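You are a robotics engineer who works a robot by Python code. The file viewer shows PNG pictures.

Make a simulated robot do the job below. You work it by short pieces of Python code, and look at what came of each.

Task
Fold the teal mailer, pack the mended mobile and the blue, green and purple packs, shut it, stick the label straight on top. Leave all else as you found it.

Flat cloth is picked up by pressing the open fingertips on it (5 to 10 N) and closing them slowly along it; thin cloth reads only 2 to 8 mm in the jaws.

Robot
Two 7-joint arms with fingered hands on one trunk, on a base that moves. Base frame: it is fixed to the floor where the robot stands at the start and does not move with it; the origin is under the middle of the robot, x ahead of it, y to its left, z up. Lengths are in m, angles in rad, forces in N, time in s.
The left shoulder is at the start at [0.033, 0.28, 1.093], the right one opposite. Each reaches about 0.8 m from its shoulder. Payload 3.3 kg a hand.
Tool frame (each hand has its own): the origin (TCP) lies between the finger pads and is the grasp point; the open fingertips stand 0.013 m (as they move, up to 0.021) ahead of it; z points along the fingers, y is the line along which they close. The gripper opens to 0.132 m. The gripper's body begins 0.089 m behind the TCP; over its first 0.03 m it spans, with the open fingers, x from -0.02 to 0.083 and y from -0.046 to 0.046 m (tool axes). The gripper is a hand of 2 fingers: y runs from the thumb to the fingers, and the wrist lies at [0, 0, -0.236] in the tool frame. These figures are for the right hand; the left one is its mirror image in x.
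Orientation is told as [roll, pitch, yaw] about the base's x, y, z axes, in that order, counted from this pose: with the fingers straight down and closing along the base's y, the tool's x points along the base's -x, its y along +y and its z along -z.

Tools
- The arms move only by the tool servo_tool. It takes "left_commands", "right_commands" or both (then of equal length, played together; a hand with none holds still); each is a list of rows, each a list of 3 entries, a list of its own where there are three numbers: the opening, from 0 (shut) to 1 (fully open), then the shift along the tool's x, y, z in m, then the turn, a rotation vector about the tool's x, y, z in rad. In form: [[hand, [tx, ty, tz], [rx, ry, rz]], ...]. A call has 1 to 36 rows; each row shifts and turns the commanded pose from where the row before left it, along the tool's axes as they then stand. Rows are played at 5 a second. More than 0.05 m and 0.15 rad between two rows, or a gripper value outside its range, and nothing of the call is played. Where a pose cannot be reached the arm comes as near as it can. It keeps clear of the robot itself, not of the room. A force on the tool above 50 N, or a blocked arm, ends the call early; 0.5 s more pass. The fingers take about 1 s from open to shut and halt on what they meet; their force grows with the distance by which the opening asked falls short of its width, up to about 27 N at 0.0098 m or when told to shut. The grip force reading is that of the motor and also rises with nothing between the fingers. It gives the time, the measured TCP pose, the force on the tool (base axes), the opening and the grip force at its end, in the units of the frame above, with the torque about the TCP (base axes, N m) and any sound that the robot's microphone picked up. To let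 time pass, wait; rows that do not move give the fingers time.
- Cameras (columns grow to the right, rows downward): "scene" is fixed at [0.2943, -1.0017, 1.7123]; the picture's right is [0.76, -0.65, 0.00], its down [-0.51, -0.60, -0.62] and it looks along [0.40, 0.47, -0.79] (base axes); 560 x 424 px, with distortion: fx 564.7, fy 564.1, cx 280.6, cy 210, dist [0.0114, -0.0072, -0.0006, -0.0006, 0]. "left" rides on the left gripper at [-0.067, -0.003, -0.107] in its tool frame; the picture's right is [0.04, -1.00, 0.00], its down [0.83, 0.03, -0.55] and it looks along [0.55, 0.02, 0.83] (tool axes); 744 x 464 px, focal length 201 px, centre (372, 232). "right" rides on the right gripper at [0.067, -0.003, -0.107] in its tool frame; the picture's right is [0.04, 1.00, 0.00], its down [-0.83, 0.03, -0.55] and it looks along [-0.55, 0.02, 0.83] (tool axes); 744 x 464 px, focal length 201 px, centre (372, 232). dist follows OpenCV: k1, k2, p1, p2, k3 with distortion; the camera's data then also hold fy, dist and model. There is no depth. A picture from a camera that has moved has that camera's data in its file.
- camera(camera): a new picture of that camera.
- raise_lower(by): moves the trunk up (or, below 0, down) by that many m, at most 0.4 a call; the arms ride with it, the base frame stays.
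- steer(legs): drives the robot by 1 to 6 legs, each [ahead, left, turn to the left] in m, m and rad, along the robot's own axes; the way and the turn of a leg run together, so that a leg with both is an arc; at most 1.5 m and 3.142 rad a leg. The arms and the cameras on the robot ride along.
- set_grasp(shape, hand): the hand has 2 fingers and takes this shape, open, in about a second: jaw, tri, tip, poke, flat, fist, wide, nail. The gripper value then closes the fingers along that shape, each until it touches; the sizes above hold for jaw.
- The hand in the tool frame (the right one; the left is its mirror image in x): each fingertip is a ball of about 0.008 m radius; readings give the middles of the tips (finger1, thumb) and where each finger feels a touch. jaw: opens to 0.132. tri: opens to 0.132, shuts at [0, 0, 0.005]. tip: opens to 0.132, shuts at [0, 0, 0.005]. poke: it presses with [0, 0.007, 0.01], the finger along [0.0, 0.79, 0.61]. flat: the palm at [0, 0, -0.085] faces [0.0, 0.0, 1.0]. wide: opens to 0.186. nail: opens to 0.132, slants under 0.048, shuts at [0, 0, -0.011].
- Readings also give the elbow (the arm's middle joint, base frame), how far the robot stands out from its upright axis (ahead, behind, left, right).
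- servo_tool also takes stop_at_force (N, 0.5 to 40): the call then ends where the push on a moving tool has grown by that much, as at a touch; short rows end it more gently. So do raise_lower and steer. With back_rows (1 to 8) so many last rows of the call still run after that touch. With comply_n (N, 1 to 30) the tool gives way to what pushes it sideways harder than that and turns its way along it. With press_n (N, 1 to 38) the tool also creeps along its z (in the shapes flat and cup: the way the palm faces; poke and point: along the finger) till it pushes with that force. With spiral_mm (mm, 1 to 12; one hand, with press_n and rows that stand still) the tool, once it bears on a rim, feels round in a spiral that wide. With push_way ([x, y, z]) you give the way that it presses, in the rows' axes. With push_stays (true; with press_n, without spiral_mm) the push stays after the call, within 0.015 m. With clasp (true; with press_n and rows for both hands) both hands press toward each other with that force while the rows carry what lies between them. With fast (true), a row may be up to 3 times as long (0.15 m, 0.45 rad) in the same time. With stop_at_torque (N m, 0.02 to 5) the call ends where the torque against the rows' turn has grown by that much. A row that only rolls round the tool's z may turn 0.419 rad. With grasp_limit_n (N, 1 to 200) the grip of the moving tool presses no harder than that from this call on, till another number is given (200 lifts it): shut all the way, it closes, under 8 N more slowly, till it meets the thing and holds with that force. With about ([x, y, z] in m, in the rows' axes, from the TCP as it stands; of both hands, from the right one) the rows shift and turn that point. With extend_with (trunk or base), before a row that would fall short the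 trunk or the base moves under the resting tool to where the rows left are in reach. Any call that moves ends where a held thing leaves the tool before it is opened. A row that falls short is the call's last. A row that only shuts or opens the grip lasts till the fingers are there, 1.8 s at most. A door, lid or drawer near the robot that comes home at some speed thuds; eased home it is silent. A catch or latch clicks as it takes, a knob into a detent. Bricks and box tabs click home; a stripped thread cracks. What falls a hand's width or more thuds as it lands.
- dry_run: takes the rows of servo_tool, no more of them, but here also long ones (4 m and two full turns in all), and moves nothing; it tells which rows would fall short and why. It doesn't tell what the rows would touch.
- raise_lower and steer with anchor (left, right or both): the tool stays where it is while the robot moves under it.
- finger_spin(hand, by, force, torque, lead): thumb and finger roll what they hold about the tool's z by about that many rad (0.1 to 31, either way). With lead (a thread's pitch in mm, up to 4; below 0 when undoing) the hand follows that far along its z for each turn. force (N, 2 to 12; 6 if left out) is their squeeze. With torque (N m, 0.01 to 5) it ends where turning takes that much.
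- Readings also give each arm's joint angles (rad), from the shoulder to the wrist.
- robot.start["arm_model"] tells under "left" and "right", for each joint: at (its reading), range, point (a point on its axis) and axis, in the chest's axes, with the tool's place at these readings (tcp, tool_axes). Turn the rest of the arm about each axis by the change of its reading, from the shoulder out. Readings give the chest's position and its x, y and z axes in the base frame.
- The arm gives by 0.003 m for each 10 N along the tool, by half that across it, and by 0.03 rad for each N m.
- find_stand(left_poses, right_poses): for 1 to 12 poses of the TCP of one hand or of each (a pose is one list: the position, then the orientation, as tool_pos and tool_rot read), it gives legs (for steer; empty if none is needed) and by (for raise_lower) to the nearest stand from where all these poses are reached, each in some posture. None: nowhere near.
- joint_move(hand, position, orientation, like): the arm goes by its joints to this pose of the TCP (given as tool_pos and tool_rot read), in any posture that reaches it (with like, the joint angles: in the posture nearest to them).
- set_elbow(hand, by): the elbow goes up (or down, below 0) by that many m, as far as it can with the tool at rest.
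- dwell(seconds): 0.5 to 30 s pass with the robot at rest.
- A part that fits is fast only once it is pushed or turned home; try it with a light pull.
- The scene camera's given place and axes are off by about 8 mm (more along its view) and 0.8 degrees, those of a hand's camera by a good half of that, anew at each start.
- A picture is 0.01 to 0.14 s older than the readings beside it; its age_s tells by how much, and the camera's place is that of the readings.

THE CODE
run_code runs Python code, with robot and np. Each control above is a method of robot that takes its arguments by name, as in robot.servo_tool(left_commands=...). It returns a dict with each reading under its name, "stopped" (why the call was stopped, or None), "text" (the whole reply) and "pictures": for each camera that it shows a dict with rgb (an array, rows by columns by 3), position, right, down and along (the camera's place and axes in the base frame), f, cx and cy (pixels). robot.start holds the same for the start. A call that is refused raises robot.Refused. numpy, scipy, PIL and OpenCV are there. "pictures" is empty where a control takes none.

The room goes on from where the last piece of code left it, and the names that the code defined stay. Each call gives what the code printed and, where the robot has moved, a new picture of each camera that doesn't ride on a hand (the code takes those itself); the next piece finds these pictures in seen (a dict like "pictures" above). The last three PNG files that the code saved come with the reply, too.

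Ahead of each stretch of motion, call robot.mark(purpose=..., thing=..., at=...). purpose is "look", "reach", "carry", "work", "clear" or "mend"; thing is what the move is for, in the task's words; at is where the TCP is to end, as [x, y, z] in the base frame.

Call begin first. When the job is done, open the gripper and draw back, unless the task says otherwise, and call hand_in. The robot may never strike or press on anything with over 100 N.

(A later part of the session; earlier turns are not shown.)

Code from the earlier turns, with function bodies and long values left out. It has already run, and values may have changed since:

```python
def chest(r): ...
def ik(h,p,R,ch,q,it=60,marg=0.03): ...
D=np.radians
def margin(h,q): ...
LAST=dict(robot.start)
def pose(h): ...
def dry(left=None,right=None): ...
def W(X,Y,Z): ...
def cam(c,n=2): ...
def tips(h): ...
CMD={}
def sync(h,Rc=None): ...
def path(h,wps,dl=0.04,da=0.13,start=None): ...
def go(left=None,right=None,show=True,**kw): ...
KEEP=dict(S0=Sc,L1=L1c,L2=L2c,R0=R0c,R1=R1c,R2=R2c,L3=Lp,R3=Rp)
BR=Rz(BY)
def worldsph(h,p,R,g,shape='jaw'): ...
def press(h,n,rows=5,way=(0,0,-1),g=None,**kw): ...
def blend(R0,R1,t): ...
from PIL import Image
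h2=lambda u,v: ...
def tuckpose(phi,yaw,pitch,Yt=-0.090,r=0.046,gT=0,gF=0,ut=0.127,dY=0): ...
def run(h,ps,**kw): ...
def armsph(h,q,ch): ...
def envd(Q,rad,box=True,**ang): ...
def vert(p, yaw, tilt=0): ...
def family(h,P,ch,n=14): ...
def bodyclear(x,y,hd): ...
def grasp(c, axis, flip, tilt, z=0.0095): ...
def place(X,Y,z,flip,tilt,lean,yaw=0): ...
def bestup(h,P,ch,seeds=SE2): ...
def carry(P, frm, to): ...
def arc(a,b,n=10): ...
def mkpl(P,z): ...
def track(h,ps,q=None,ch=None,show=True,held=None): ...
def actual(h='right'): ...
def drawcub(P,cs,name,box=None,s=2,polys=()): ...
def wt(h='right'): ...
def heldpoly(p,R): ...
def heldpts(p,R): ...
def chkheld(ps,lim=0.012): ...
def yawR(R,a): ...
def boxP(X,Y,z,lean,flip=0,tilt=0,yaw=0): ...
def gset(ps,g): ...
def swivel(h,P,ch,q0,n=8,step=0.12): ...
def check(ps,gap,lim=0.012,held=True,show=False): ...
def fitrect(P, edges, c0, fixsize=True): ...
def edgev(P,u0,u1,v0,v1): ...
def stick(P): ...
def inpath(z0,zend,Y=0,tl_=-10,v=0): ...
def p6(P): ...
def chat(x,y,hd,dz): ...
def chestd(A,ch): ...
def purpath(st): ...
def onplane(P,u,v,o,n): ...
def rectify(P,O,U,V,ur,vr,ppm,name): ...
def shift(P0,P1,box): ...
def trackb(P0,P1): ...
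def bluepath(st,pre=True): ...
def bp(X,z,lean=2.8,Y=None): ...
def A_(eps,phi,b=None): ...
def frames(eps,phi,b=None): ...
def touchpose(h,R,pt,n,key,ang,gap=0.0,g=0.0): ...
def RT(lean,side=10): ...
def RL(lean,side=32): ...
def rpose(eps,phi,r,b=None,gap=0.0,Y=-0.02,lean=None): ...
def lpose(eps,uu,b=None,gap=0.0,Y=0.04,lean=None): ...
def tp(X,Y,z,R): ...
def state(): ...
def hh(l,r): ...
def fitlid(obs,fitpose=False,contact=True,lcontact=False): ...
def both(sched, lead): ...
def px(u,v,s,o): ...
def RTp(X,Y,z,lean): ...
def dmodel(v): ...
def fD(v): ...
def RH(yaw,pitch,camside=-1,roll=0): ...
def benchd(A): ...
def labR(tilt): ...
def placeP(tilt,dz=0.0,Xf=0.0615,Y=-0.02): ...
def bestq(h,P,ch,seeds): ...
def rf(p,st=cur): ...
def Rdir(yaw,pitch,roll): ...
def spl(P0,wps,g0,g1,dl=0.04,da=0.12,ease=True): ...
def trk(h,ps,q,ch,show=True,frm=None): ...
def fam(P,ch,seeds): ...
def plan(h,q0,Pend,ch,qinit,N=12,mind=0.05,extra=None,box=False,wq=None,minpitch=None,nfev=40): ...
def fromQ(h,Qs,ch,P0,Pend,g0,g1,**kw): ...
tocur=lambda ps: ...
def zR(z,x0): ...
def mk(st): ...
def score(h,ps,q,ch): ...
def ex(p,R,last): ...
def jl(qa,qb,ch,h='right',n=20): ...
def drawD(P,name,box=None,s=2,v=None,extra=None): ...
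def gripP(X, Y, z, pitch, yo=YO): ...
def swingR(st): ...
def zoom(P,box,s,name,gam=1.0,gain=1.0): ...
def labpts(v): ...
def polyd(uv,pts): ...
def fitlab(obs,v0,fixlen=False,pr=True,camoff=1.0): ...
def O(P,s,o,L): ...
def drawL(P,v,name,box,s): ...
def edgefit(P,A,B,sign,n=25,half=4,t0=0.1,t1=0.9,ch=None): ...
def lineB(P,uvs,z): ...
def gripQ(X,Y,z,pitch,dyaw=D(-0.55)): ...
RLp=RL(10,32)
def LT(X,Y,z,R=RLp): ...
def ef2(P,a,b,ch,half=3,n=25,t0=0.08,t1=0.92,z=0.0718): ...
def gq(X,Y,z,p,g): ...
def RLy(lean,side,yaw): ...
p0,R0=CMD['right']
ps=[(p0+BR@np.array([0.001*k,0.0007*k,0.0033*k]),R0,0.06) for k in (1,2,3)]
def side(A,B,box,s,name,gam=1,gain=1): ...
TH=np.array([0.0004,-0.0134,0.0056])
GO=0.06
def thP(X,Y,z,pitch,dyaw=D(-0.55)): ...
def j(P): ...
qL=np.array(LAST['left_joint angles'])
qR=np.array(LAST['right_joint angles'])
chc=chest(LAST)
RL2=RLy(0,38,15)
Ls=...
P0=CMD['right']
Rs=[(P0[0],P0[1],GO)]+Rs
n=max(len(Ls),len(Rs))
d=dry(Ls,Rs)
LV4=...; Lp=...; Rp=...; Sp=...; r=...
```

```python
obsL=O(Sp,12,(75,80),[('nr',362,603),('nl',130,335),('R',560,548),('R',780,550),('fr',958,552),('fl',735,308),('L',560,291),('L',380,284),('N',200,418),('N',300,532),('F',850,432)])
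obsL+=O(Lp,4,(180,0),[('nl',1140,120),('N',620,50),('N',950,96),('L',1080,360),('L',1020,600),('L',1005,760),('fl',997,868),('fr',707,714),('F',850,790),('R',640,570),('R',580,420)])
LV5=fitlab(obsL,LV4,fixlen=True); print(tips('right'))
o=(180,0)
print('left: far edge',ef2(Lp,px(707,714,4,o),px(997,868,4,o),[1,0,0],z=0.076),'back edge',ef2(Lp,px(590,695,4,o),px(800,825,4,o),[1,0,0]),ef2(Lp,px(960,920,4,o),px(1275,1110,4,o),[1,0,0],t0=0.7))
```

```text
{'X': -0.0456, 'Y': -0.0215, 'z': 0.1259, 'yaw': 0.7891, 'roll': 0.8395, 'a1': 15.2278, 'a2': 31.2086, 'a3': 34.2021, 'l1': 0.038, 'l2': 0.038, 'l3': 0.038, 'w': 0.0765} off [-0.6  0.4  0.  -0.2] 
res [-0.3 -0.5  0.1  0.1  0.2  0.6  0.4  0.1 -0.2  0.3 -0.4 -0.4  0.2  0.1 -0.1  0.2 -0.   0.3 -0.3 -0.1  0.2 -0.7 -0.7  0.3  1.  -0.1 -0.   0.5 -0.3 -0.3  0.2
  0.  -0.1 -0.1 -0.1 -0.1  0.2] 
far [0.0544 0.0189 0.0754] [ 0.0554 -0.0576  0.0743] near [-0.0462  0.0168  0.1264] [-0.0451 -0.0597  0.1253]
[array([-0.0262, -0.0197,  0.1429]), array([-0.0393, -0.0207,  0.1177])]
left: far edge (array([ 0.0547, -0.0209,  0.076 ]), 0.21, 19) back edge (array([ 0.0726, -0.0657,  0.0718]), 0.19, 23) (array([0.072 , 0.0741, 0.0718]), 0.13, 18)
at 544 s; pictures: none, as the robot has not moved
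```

```python
Rs=[]
for z,pt in [(0.116,25),(0.1115,25.5),(0.106,27),(0.1005,29),(0.0955,31.5),(0.091,34),(0.0872,36),(0.0848,37.5),(0.0838,38)]:
    a1=D(pt-10); zj=z-0.0013+0.008*np.cos(a1)-0.030*np.sin(a1)-0.0712; ext=0.008*np.sin(a1)+0.030*np.cos(a1)+np.sqrt(0.076**2-zj**2)-0.0007
    Rs.append(thP(0.0575-ext+0.0008,-0.02,z,pt)); print(round(0.0575-ext,4),z,round(zj,4),round(float(envd(*worldsph('right',*j(Rs[-1]),'jaw')[:2])['box']),4),end=' | ')
Ls=path('left',[(*LT(0.043,-0.012,0.115,RL2)[:2],0.03,5),(*LT(0.040,-0.02,0.098,RL2)[:2],0.03,4)])
print([hh(l,j(q))[0] for l,q in zip(Ls,Rs)])
robot.mark(purpose='carry',thing='label',at=[float(x) for x in Rs[-1][0]])
r=go(Ls,Rs,stop_at_force=4); print(r.get('right_touch'),r['right_fingertips'])
Lp=cam('left',3); Rp=cam('right',3); Sp=cam('scene',4)
def flat(X=-0.0565,Y=-0.02): return [X,Y,0.0695,0.25,0,-1,-1,-1,0.038,0.038,0.038,0.0765]
drawL(Sp,flat(),'s.png',(75,80,185,160),12); drawL(Lp,flat(),'l.png',(180,0,500,280),4); zoom(Rp,(280,100,460,320),5,'r.png',0.7,1.3)
```

```text
-0.0352 0.116 0.0435 0.0269 | -0.0383 0.1115 0.0387 0.024 | -0.0416 0.106 0.0324 0.0199 | -0.0443 0.1005 0.0258 0.0159 | -0.0461 0.0955 0.0194 0.0128 | -0.0472 0.091 0.0136 0.0094 | -0.0478 0.0872 0.0087 0.0066 | -0.0479 0.0848 0.0055 0.005 | -0.0479 0.0838 0.0043 0.0043 | [0.046, 0.045, 0.045, 0.044, 0.043, 0.041, 0.038, 0.035, 0.032]
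t 546.5 stopped: None
  left [0.644, -0.1544, 0.928] [0.66, -0.002, -2.914] F [-0.1, 0.9, -0.1] gap 0.004 g 0.1 q [ 1.65 -0.02 -1.65  0.89 -0.88  0.01  1.68]
  right [0.5613, -0.1471, 0.9201] [0.922, 0.127, -1.433] F [-0.2, 1.2, -0.8] gap 0.0123 g 0.0 q [ 0.71  0.24 -0.37  1.8  -1.3  -0.84  1.39]
  > right_touch: [-, [0.0008, -0.0071, 0.0017]]
  > left joints allow a turn about the tool's z of: [5.411, -2.443]
  > right joints allow a turn about the tool's z of: [1.745, -4.887]
  err left [-0.0003 -0.0006 -0.0019] 0.005 tips [array([ 0.0429, -0.0348,  0.1082]), array([ 0.0391, -0.0199,  0.095 ])]
  err right [0.0008 0.0011 0.0003] 0.005 tips [array([-0.0302, -0.0187,  0.1047]), array([-0.0472, -0.0195,  0.0844])]
[None, [0.0008, -0.0071, 0.0017]] [[0.0004, 0.0128, 0.0058], [0.0, -0.0137, 0.0047]]
at 547 s; pictures: scene, s.png, l.png, r.png
```

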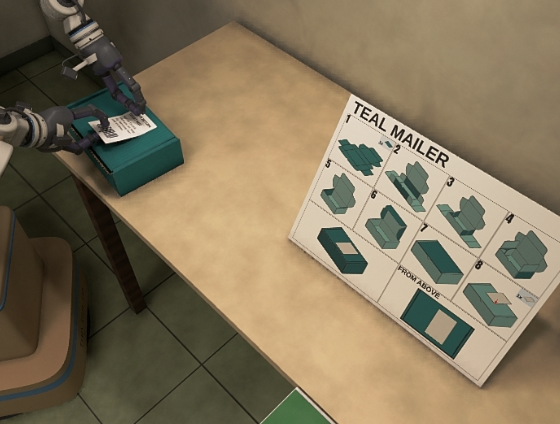

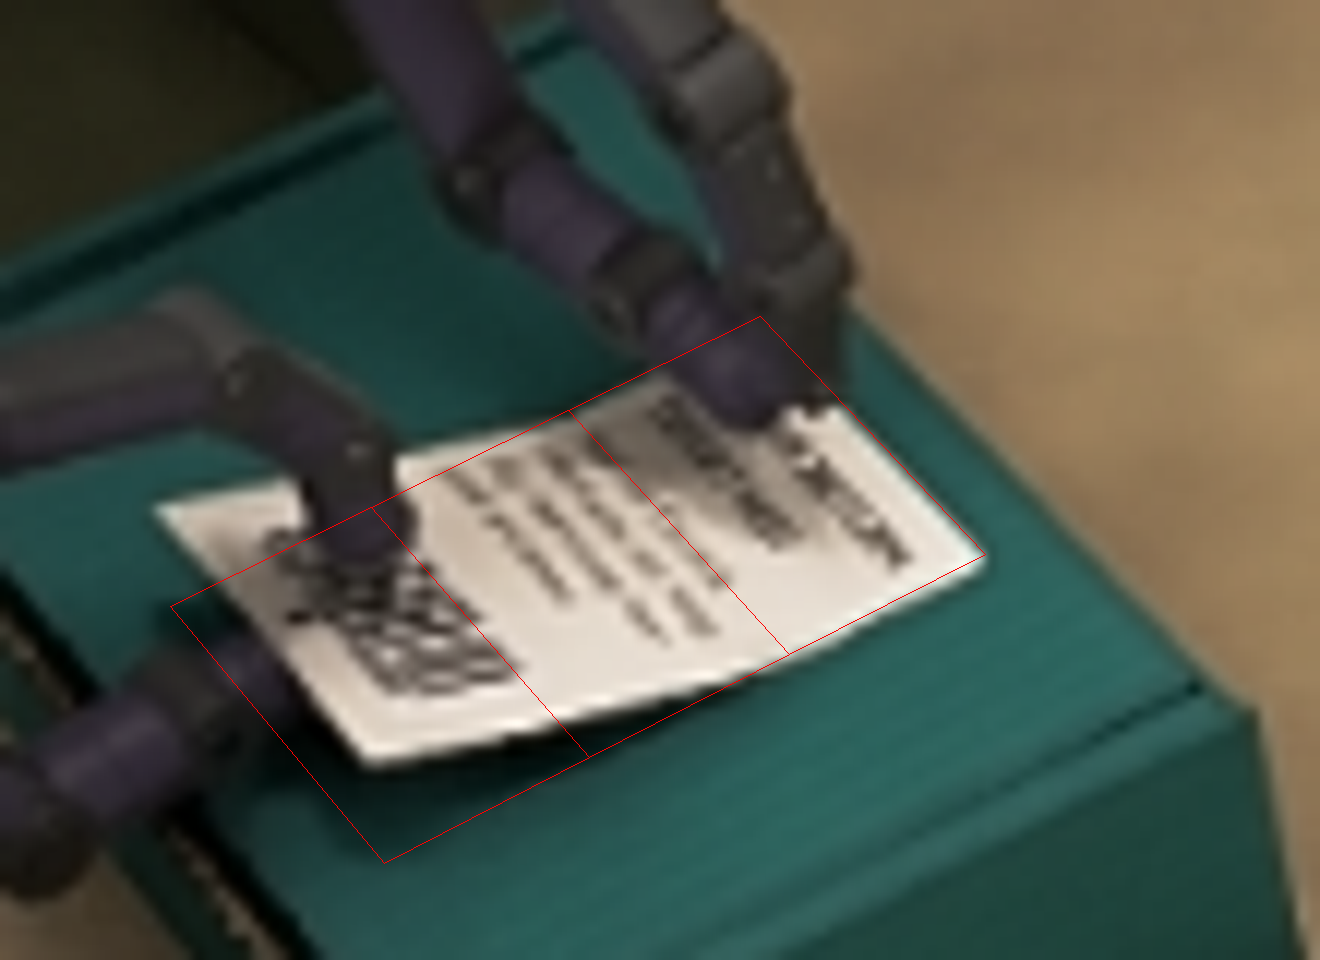

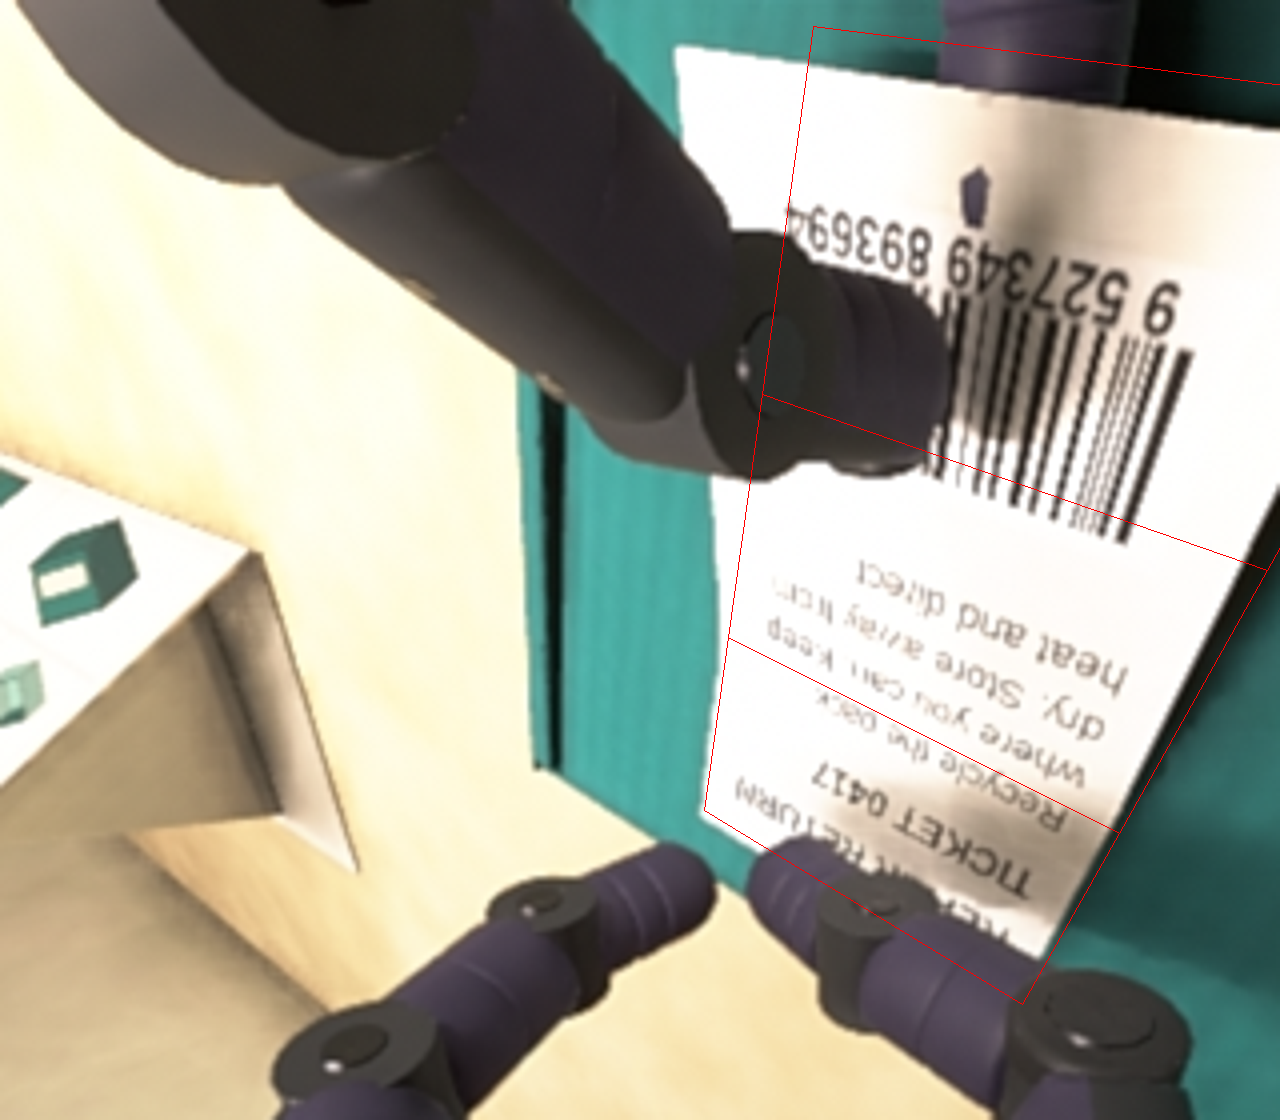

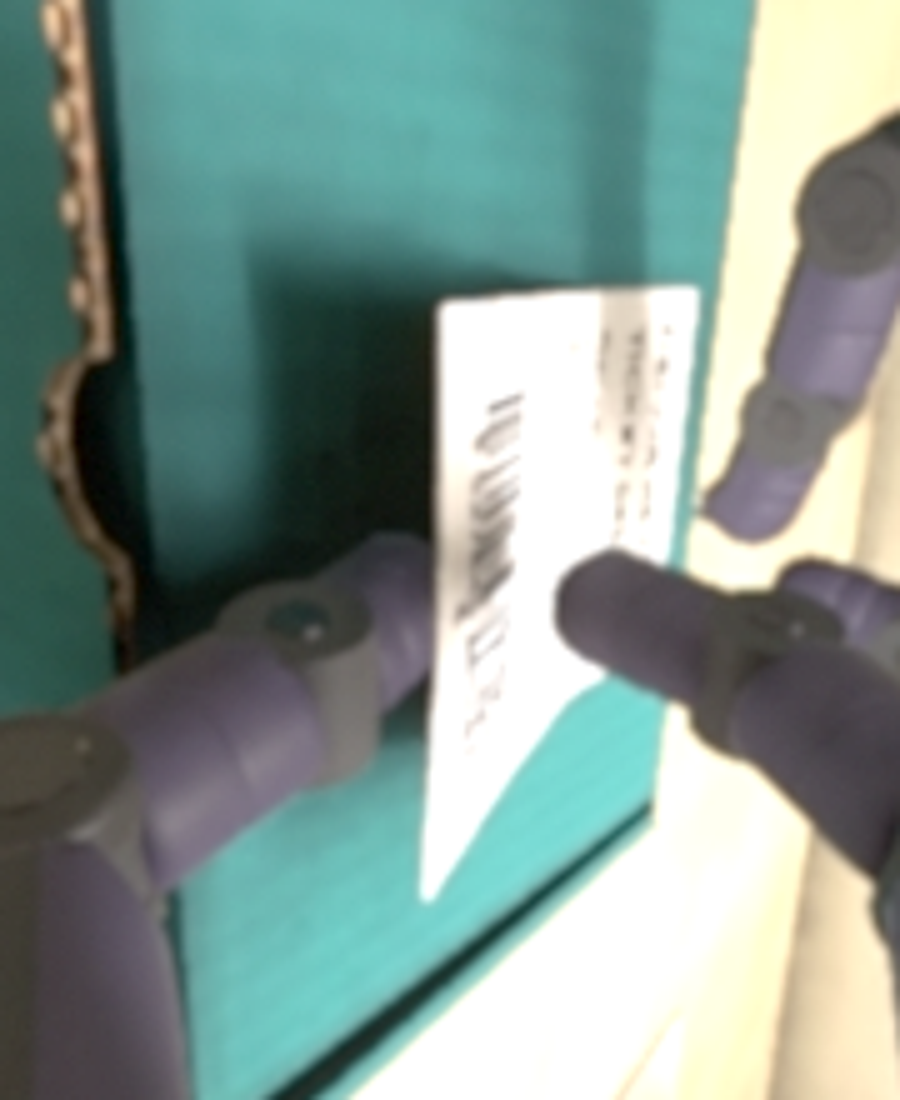

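```python
snd=lambda r:[l for l in r['text'].split('\n') if any(w in l.lower() for w in ('sound','heard','click','microph'))]
robot.mark(purpose='work',thing='label',at=[float(x) for x in LT(0.038,-0.022,0.08,RL2)[0]])
r=go(left=[LT(0.0385,-0.022,z,RL2) for z in (0.092,0.087,0.083,0.080,0.077,0.074)],stop_at_force=5); print(snd(r))
r=press('left',14,rows=6); print(snd(r),r['right_force'])
Lp=cam('left',2); KEEP['L13']=Lp
zt=tips('left')[1][2]; print(zt)
r=go(left=[LT(0.037,-0.021,zt+0.005,RL2),LT(0.030,-0.02,zt+0.012,RL2),LT(0.017,-0.018,zt+0.016,RL2),LT(0.007,-0.017,zt+0.016,RL2)]); print(snd(r))
Lp=cam('left',3); Rp=cam('right',3); Sp=cam('scene',4)
drawL(Sp,flat(),'s.png',(75,80,185,160),12); drawL(Lp,flat(),'l.png',(230,0,560,330),3); zoom(Rp,(280,100,460,320),5,'r.png',0.7,1.3)
```

```text
t 548.6 stopped: stopped in row 6 (left hand): the force on the tool changed by as much as was asked; the commanded pose now lies on the row's line, as far along as the tool got
  left [0.6434, -0.156, 0.9103] [0.666, 0.0, -2.916] F [-0.1, -1.0, 4.6] gap 0.0026 g 0.1 q [ 1.6  -0.04 -1.66  0.87 -0.84 -0.    1.66]
  > left_touch: [-, [0.0047, -0.0085, 0.0147]]
  > right_touch: [-, [0.0003, -0.0073, 0.0044]]
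  > left joints allow a turn about the tool's z of: [5.411, -2.618]
  > stopped in row 6 (left hand): the force on the tool changed by as much as was asked; the commanded pose now lies on the row's line, as far along as the tool got
  err left [ 0.0007 -0.0003  0.0044] 0.003 tips [array([ 0.0424, -0.0364,  0.0905]), array([ 0.0399, -0.0231,  0.0809])]
[]
t 550.3 stopped: None
  left [0.6429, -0.157, 0.9085] [0.67, 0.002, -2.915] F [0.2, 2.5, 14.6] gap 0.0048 g 0.0 q [ 1.6  -0.04 -1.66  0.86 -0.83 -0.    1.66]
  > left_mean force: [-0.97, 1.7, 11.92]
  > left_touch: [-, [0.0034, -0.0101, 0.0116]]
  > right_mean force: [0.59, -0.64, -0.26]
  > right_touch: [-, [-0.0005, -0.0073, 0.0024]]
  > left joints allow a turn about the tool's z of: [5.411, -2.618]
[array([ 0.0419, -0.0374,  0.0888]), array([ 0.0388, -0.0228,  0.0784])] [[-0.0003, 0.0096, 0.0046], [0.0005, -0.0085, 0.0035]]
[] [-0.1, -0.4, -0.3]
0.0784
t 551.6 stopped: None
  left [0.6127, -0.1493, 0.9252] [0.663, -0.003, -2.915] F [0.0, 0.5, 0.7] gap 0.0047 g 0.0 q [ 1.62  0.03 -1.59  1.1  -0.91 -0.13  1.77]
  > right_touch: [-, [0.0002, -0.0068, 0.0032]]
  > left joints allow a turn about the tool's z of: [5.411, -2.269]
  err left [ 0.0013  0.0003 -0.0011] 0.004 tips [array([ 0.0115, -0.0309,  0.1054]), array([ 0.0073, -0.0139,  0.09  ])]
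[]
at 552 s; pictures: scene, s.png, l.png, r.png
```

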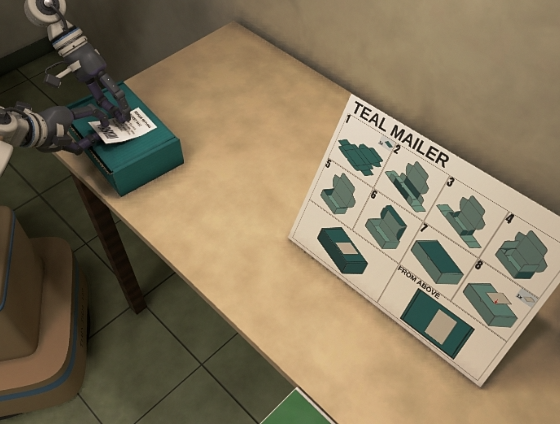

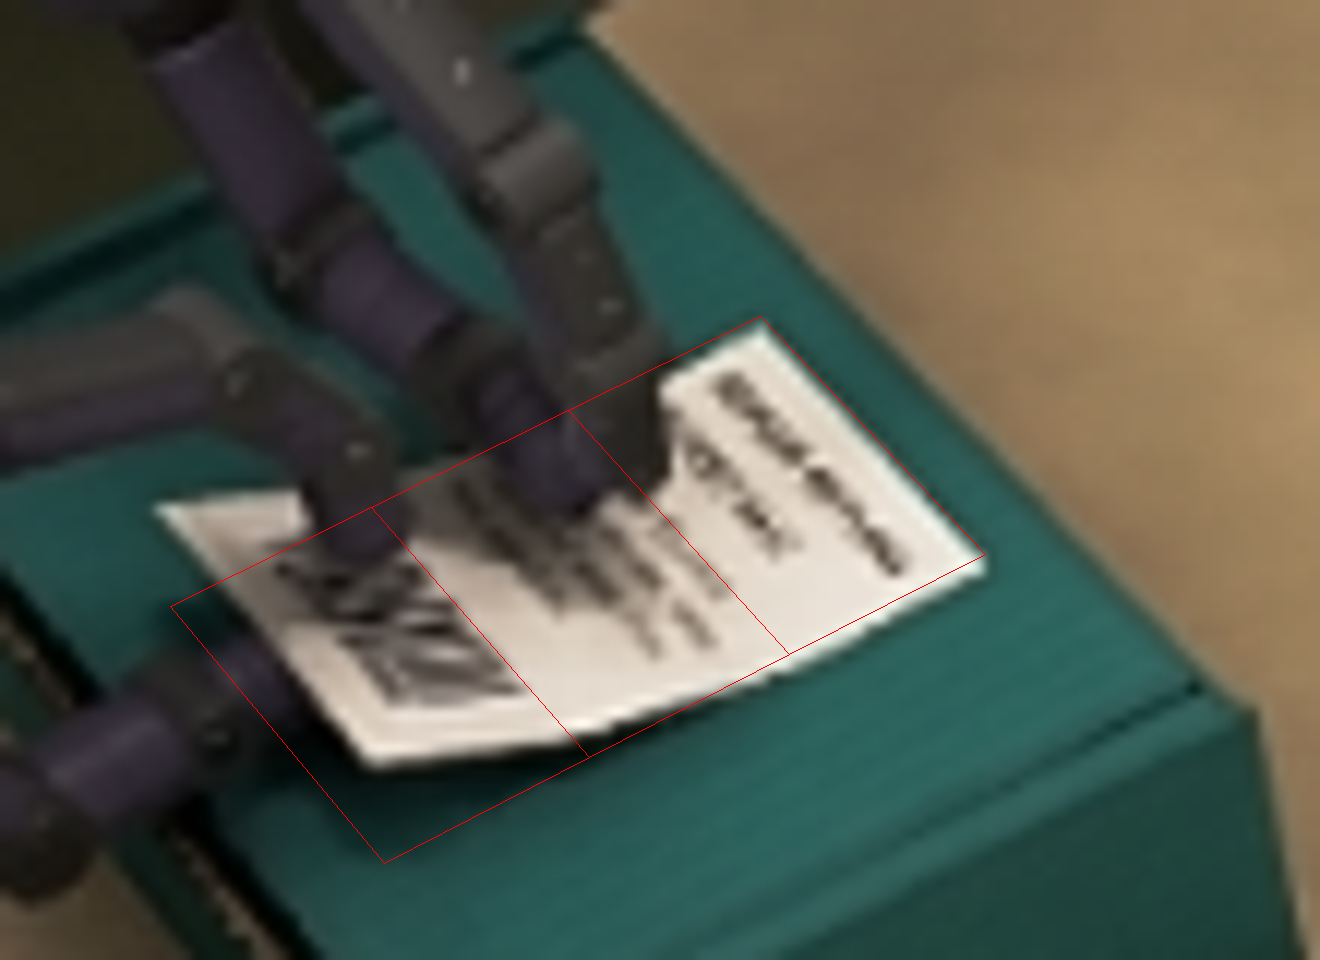

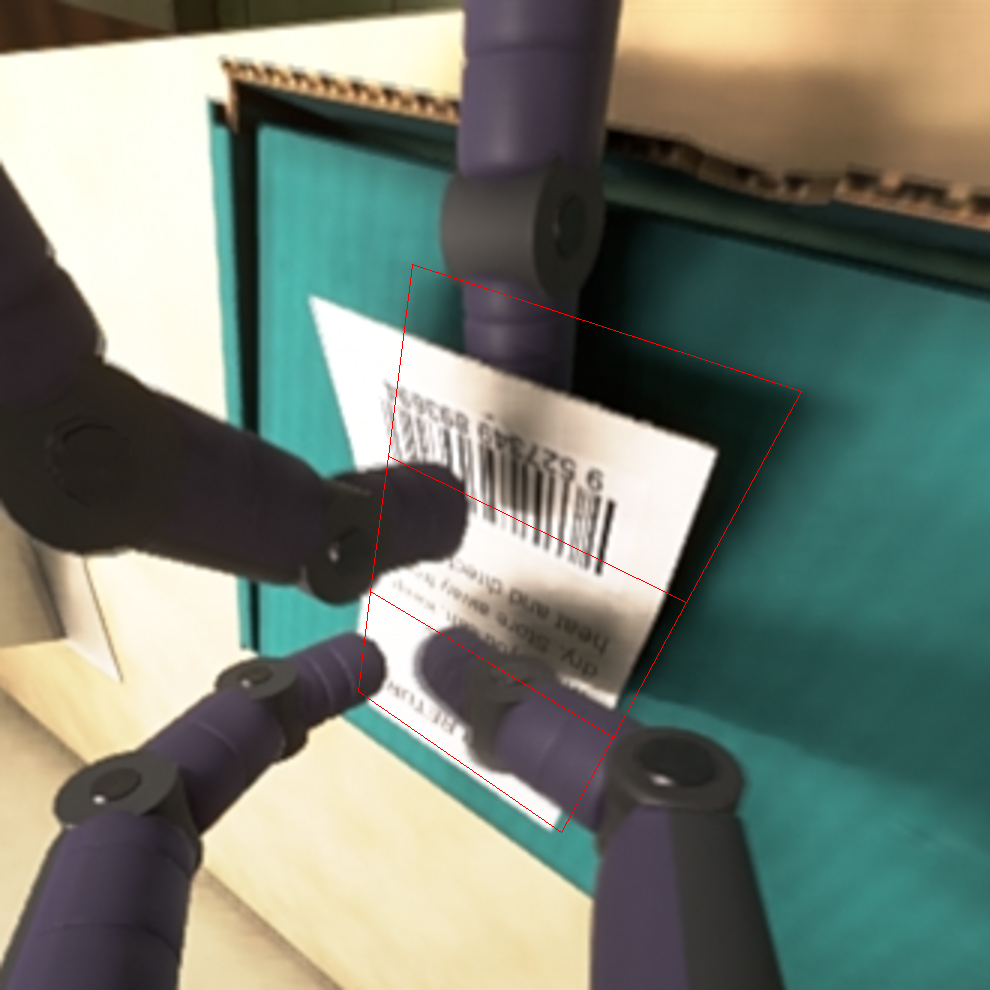

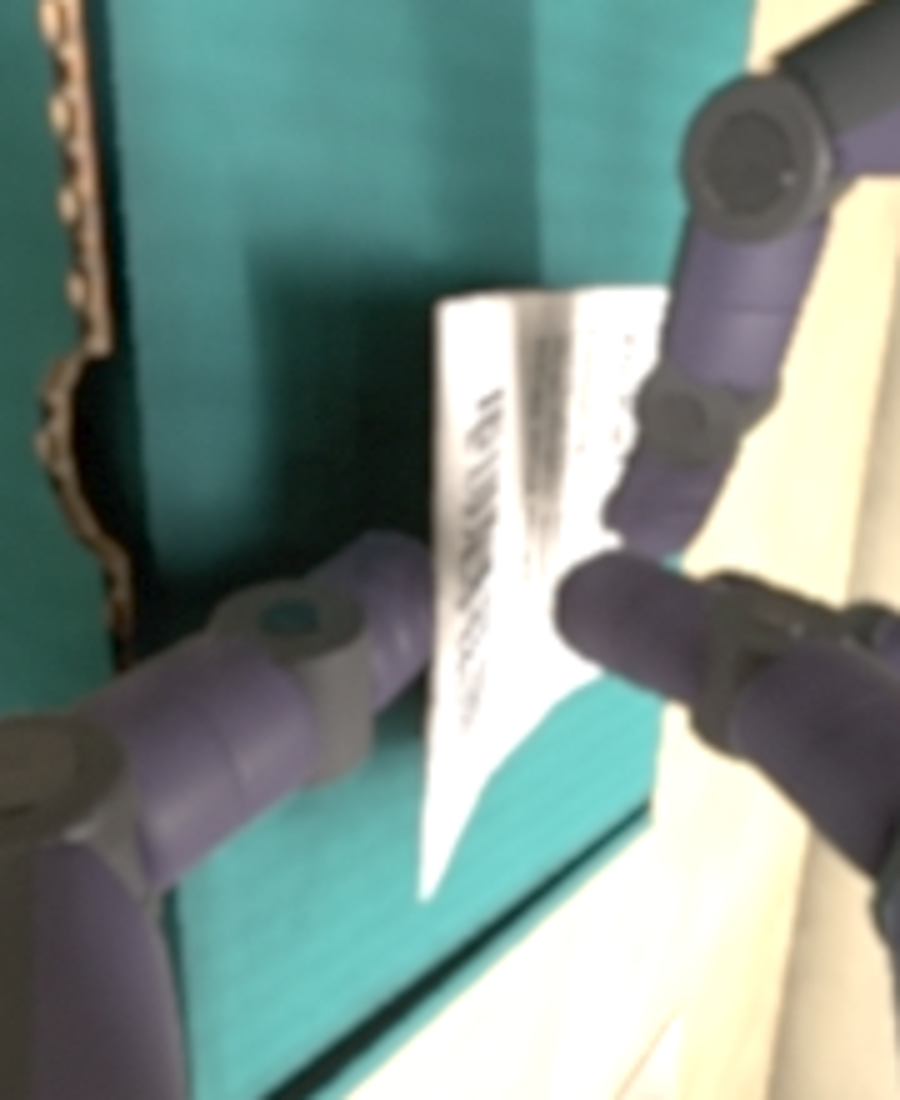

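```python
r=go(left=[LT(0.004,-0.019,z,RL2) for z in (0.090,0.086,0.083,0.080,0.077,0.074,0.072)],stop_at_force=5); print(snd(r),hh((*pose('left'),0.03),j((*pose('right'),0))))
r=press('left',15,rows=6,push_stays=True); print(snd(r),r['right_force'],r.get('right_touch'),r['right_fingertips'])
Lp=cam('left',3); Rp=cam('right',3); Sp=cam('scene',4); KEEP['L14']=Lp; KEEP['R29']=Rp; KEEP['S14']=Sp
drawL(Sp,flat(),'s.png',(75,80,185,160),12); drawL(Lp,flat(),'l.png',(230,0,560,330),3); zoom(Rp,(280,100,460,320),5,'r.png',0.7,1.3)
```

```text
t 554.1 stopped: stopped in row 7 (left hand): the force on the tool changed by as much as was asked; the commanded pose now lies on the row's line, as far along as the tool got
  left [0.6066, -0.1527, 0.9085] [0.667, -0.002, -2.917] F [-0.9, -1.6, 4.6] gap 0.0037 g 0.1 q [ 1.58  0.02 -1.6   1.09 -0.88 -0.15  1.75]
  > left_touch: [-, [0.0056, -0.01, 0.0136]]
  > left joints allow a turn about the tool's z of: [5.411, -2.269]
  > stopped in row 7 (left hand): the force on the tool changed by as much as was asked; the commanded pose now lies on the row's line, as far along as the tool got
  err left [-0.0018 -0.0012  0.0046] 0.004 tips [array([ 0.0055, -0.0345,  0.0887]), array([ 0.0014, -0.0206,  0.0775])]
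[] (0.018, 'cam', 'cam')
t 555.9 stopped: None
  left [0.6085, -0.1511, 0.9065] [0.672, -0.002, -2.915] F [-2.2, 4.6, 17.8] gap 0.0041 g 0.2 q [ 1.57  0.02 -1.6   1.08 -0.87 -0.16  1.74]
  > left_mean force: [-0.78, 2.27, 12.2]
  > left_touch: [-, [0.0033, -0.0091, 0.0112]]
  > right_mean force: [0.04, -0.09, -0.02]
  > left joints allow a turn about the tool's z of: [5.411, -2.269]
[array([ 0.0073, -0.0328,  0.0868]), array([ 0.0041, -0.0191,  0.078 ])] [[-0.0003, 0.0096, 0.0046], [0.0002, -0.0069, 0.0027]]
[] [0.5, 0.1, 0.0] None [[0.0004, 0.0128, 0.0058], [-0.0004, -0.0146, 0.0047]]
at 556 s; pictures: scene, s.png, l.png, r.png
```

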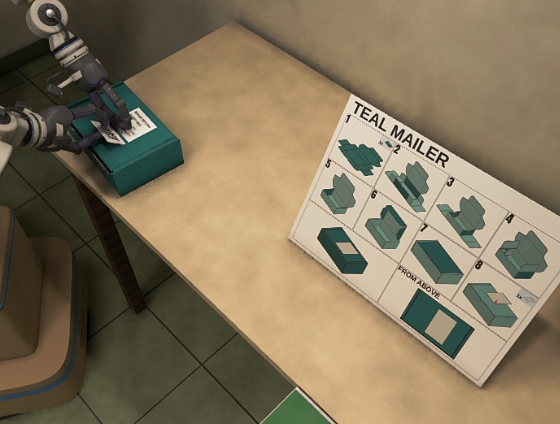

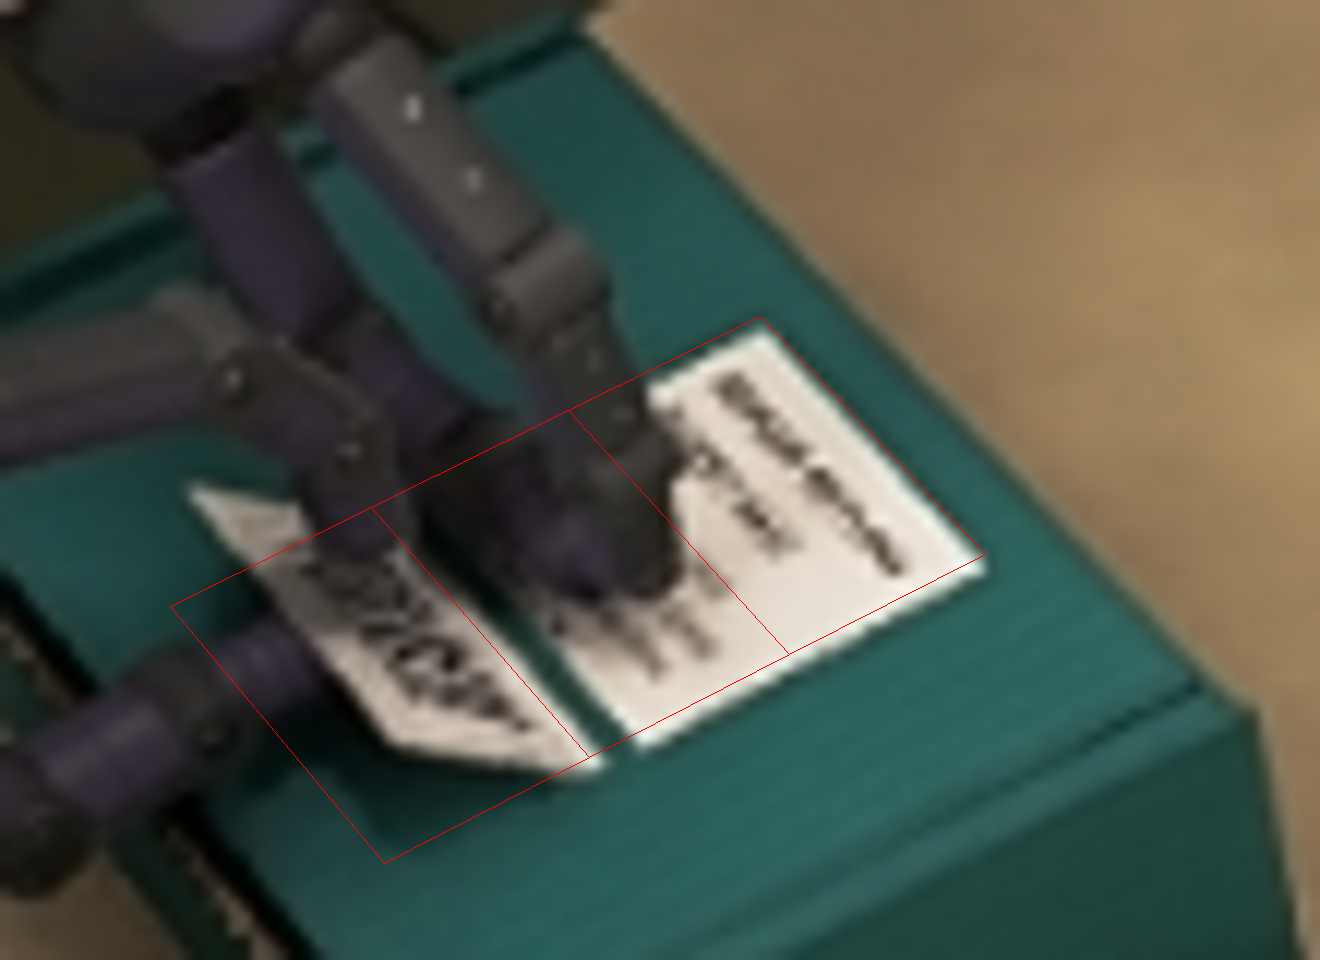

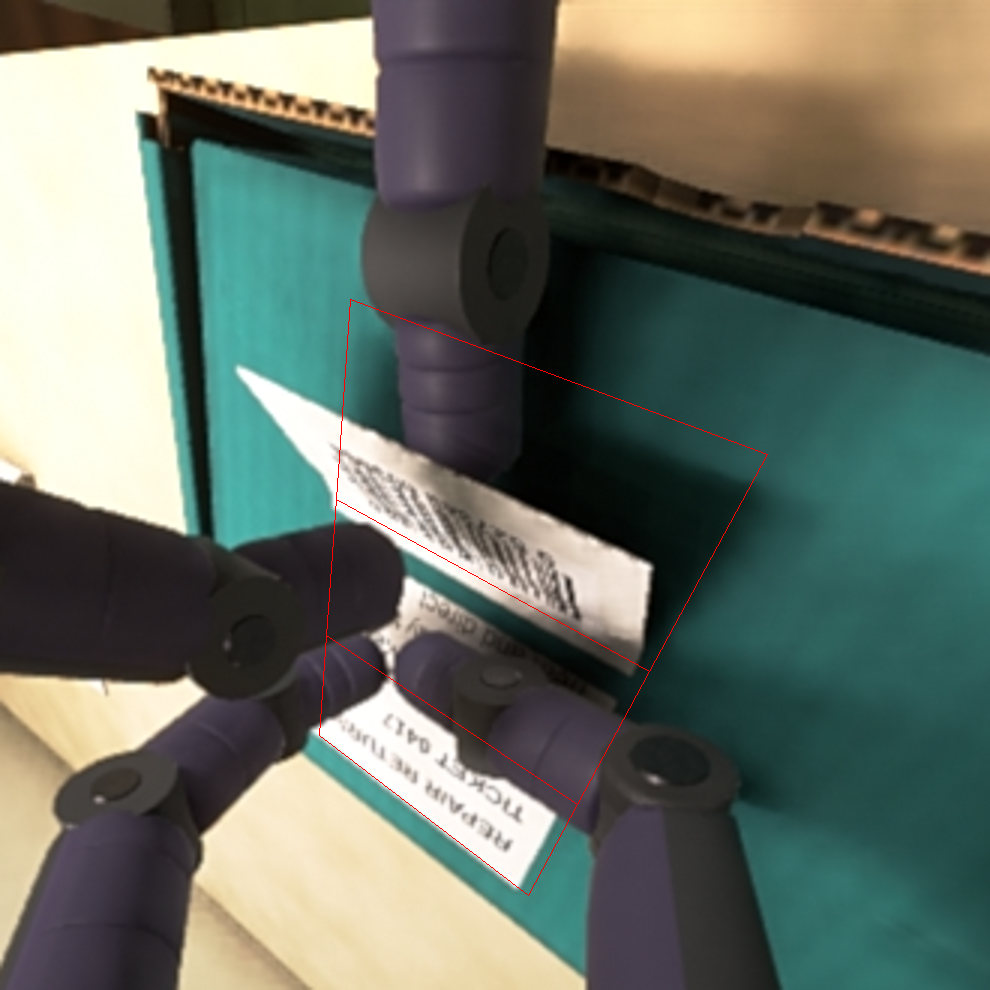

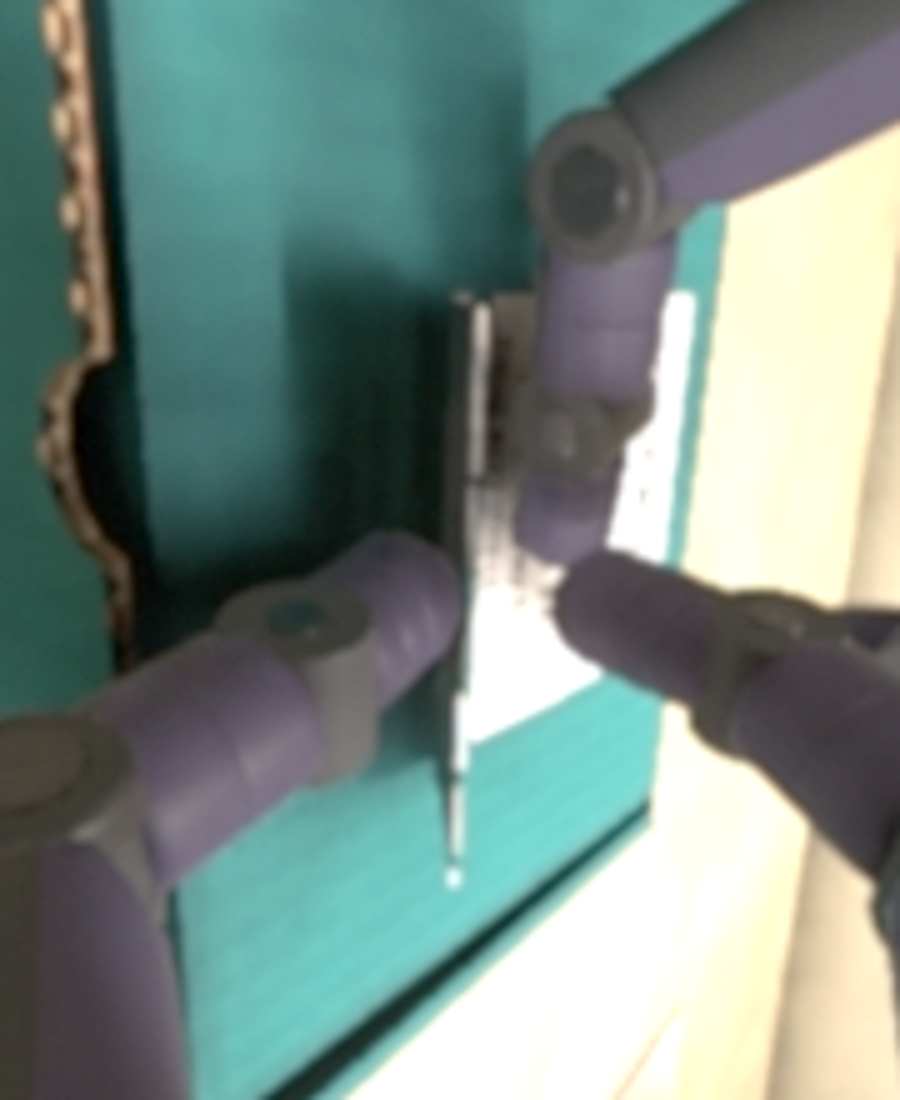

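```python
X0=-0.0471
Rs=[thP(X0-d_,-0.02-s_,z,38) for d_,s_,z in [(0.003,0,0.084),(0.008,0,0.0842),(0.014,0,0.0846),(0.021,0.001,0.0855),(0.029,0.002,0.087)]]
print([round(float(envd(*worldsph('right',*j(P),'jaw')[:2])['box']),4) for P in Rs],[hh((*pose('left'),0.03),j(P))[0] for P in Rs])
robot.mark(purpose='clear',thing='label',at=[float(x) for x in Rs[-1][0]])
r=go(right=Rs,stop_at_force=3); print(r.get('right_touch'),r['left_force'],snd(r))
Lp=cam('left',3); Rp=cam('right',3); Sp=cam('scene',4)
drawL(Sp,flat(),'s.png',(75,80,185,160),12); drawL(Lp,flat(),'l.png',(230,0,560,330),3); zoom(Rp,(280,100,460,320),5,'r.png',0.7,1.3)
```

```text
[0.0043, 0.0054, 0.0059, 0.0068, 0.0085] [0.023, 0.026, 0.025, 0.025, 0.026]
t 557.5 stopped: None
  right [0.532, -0.1488, 0.9222] [0.922, 0.127, -1.434] F [-0.6, 0.9, -0.7] gap 0.0117 g 0.1 q [ 0.74  0.4  -0.49  1.95 -1.28 -0.75  1.58]
  > left_touch: [-, [0.0038, -0.0113, 0.0124]]
  > right joints allow a turn about the tool's z of: [1.396, -4.887]
  err right [ 0.0005  0.0003 -0.0008] 0.005 tips [array([-0.0594, -0.0215,  0.1068]), array([-0.0769, -0.0227,  0.0857])]
None [-0.2, -0.2, 15.1] []
at 558 s; pictures: scene, s.png, l.png, r.png
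```

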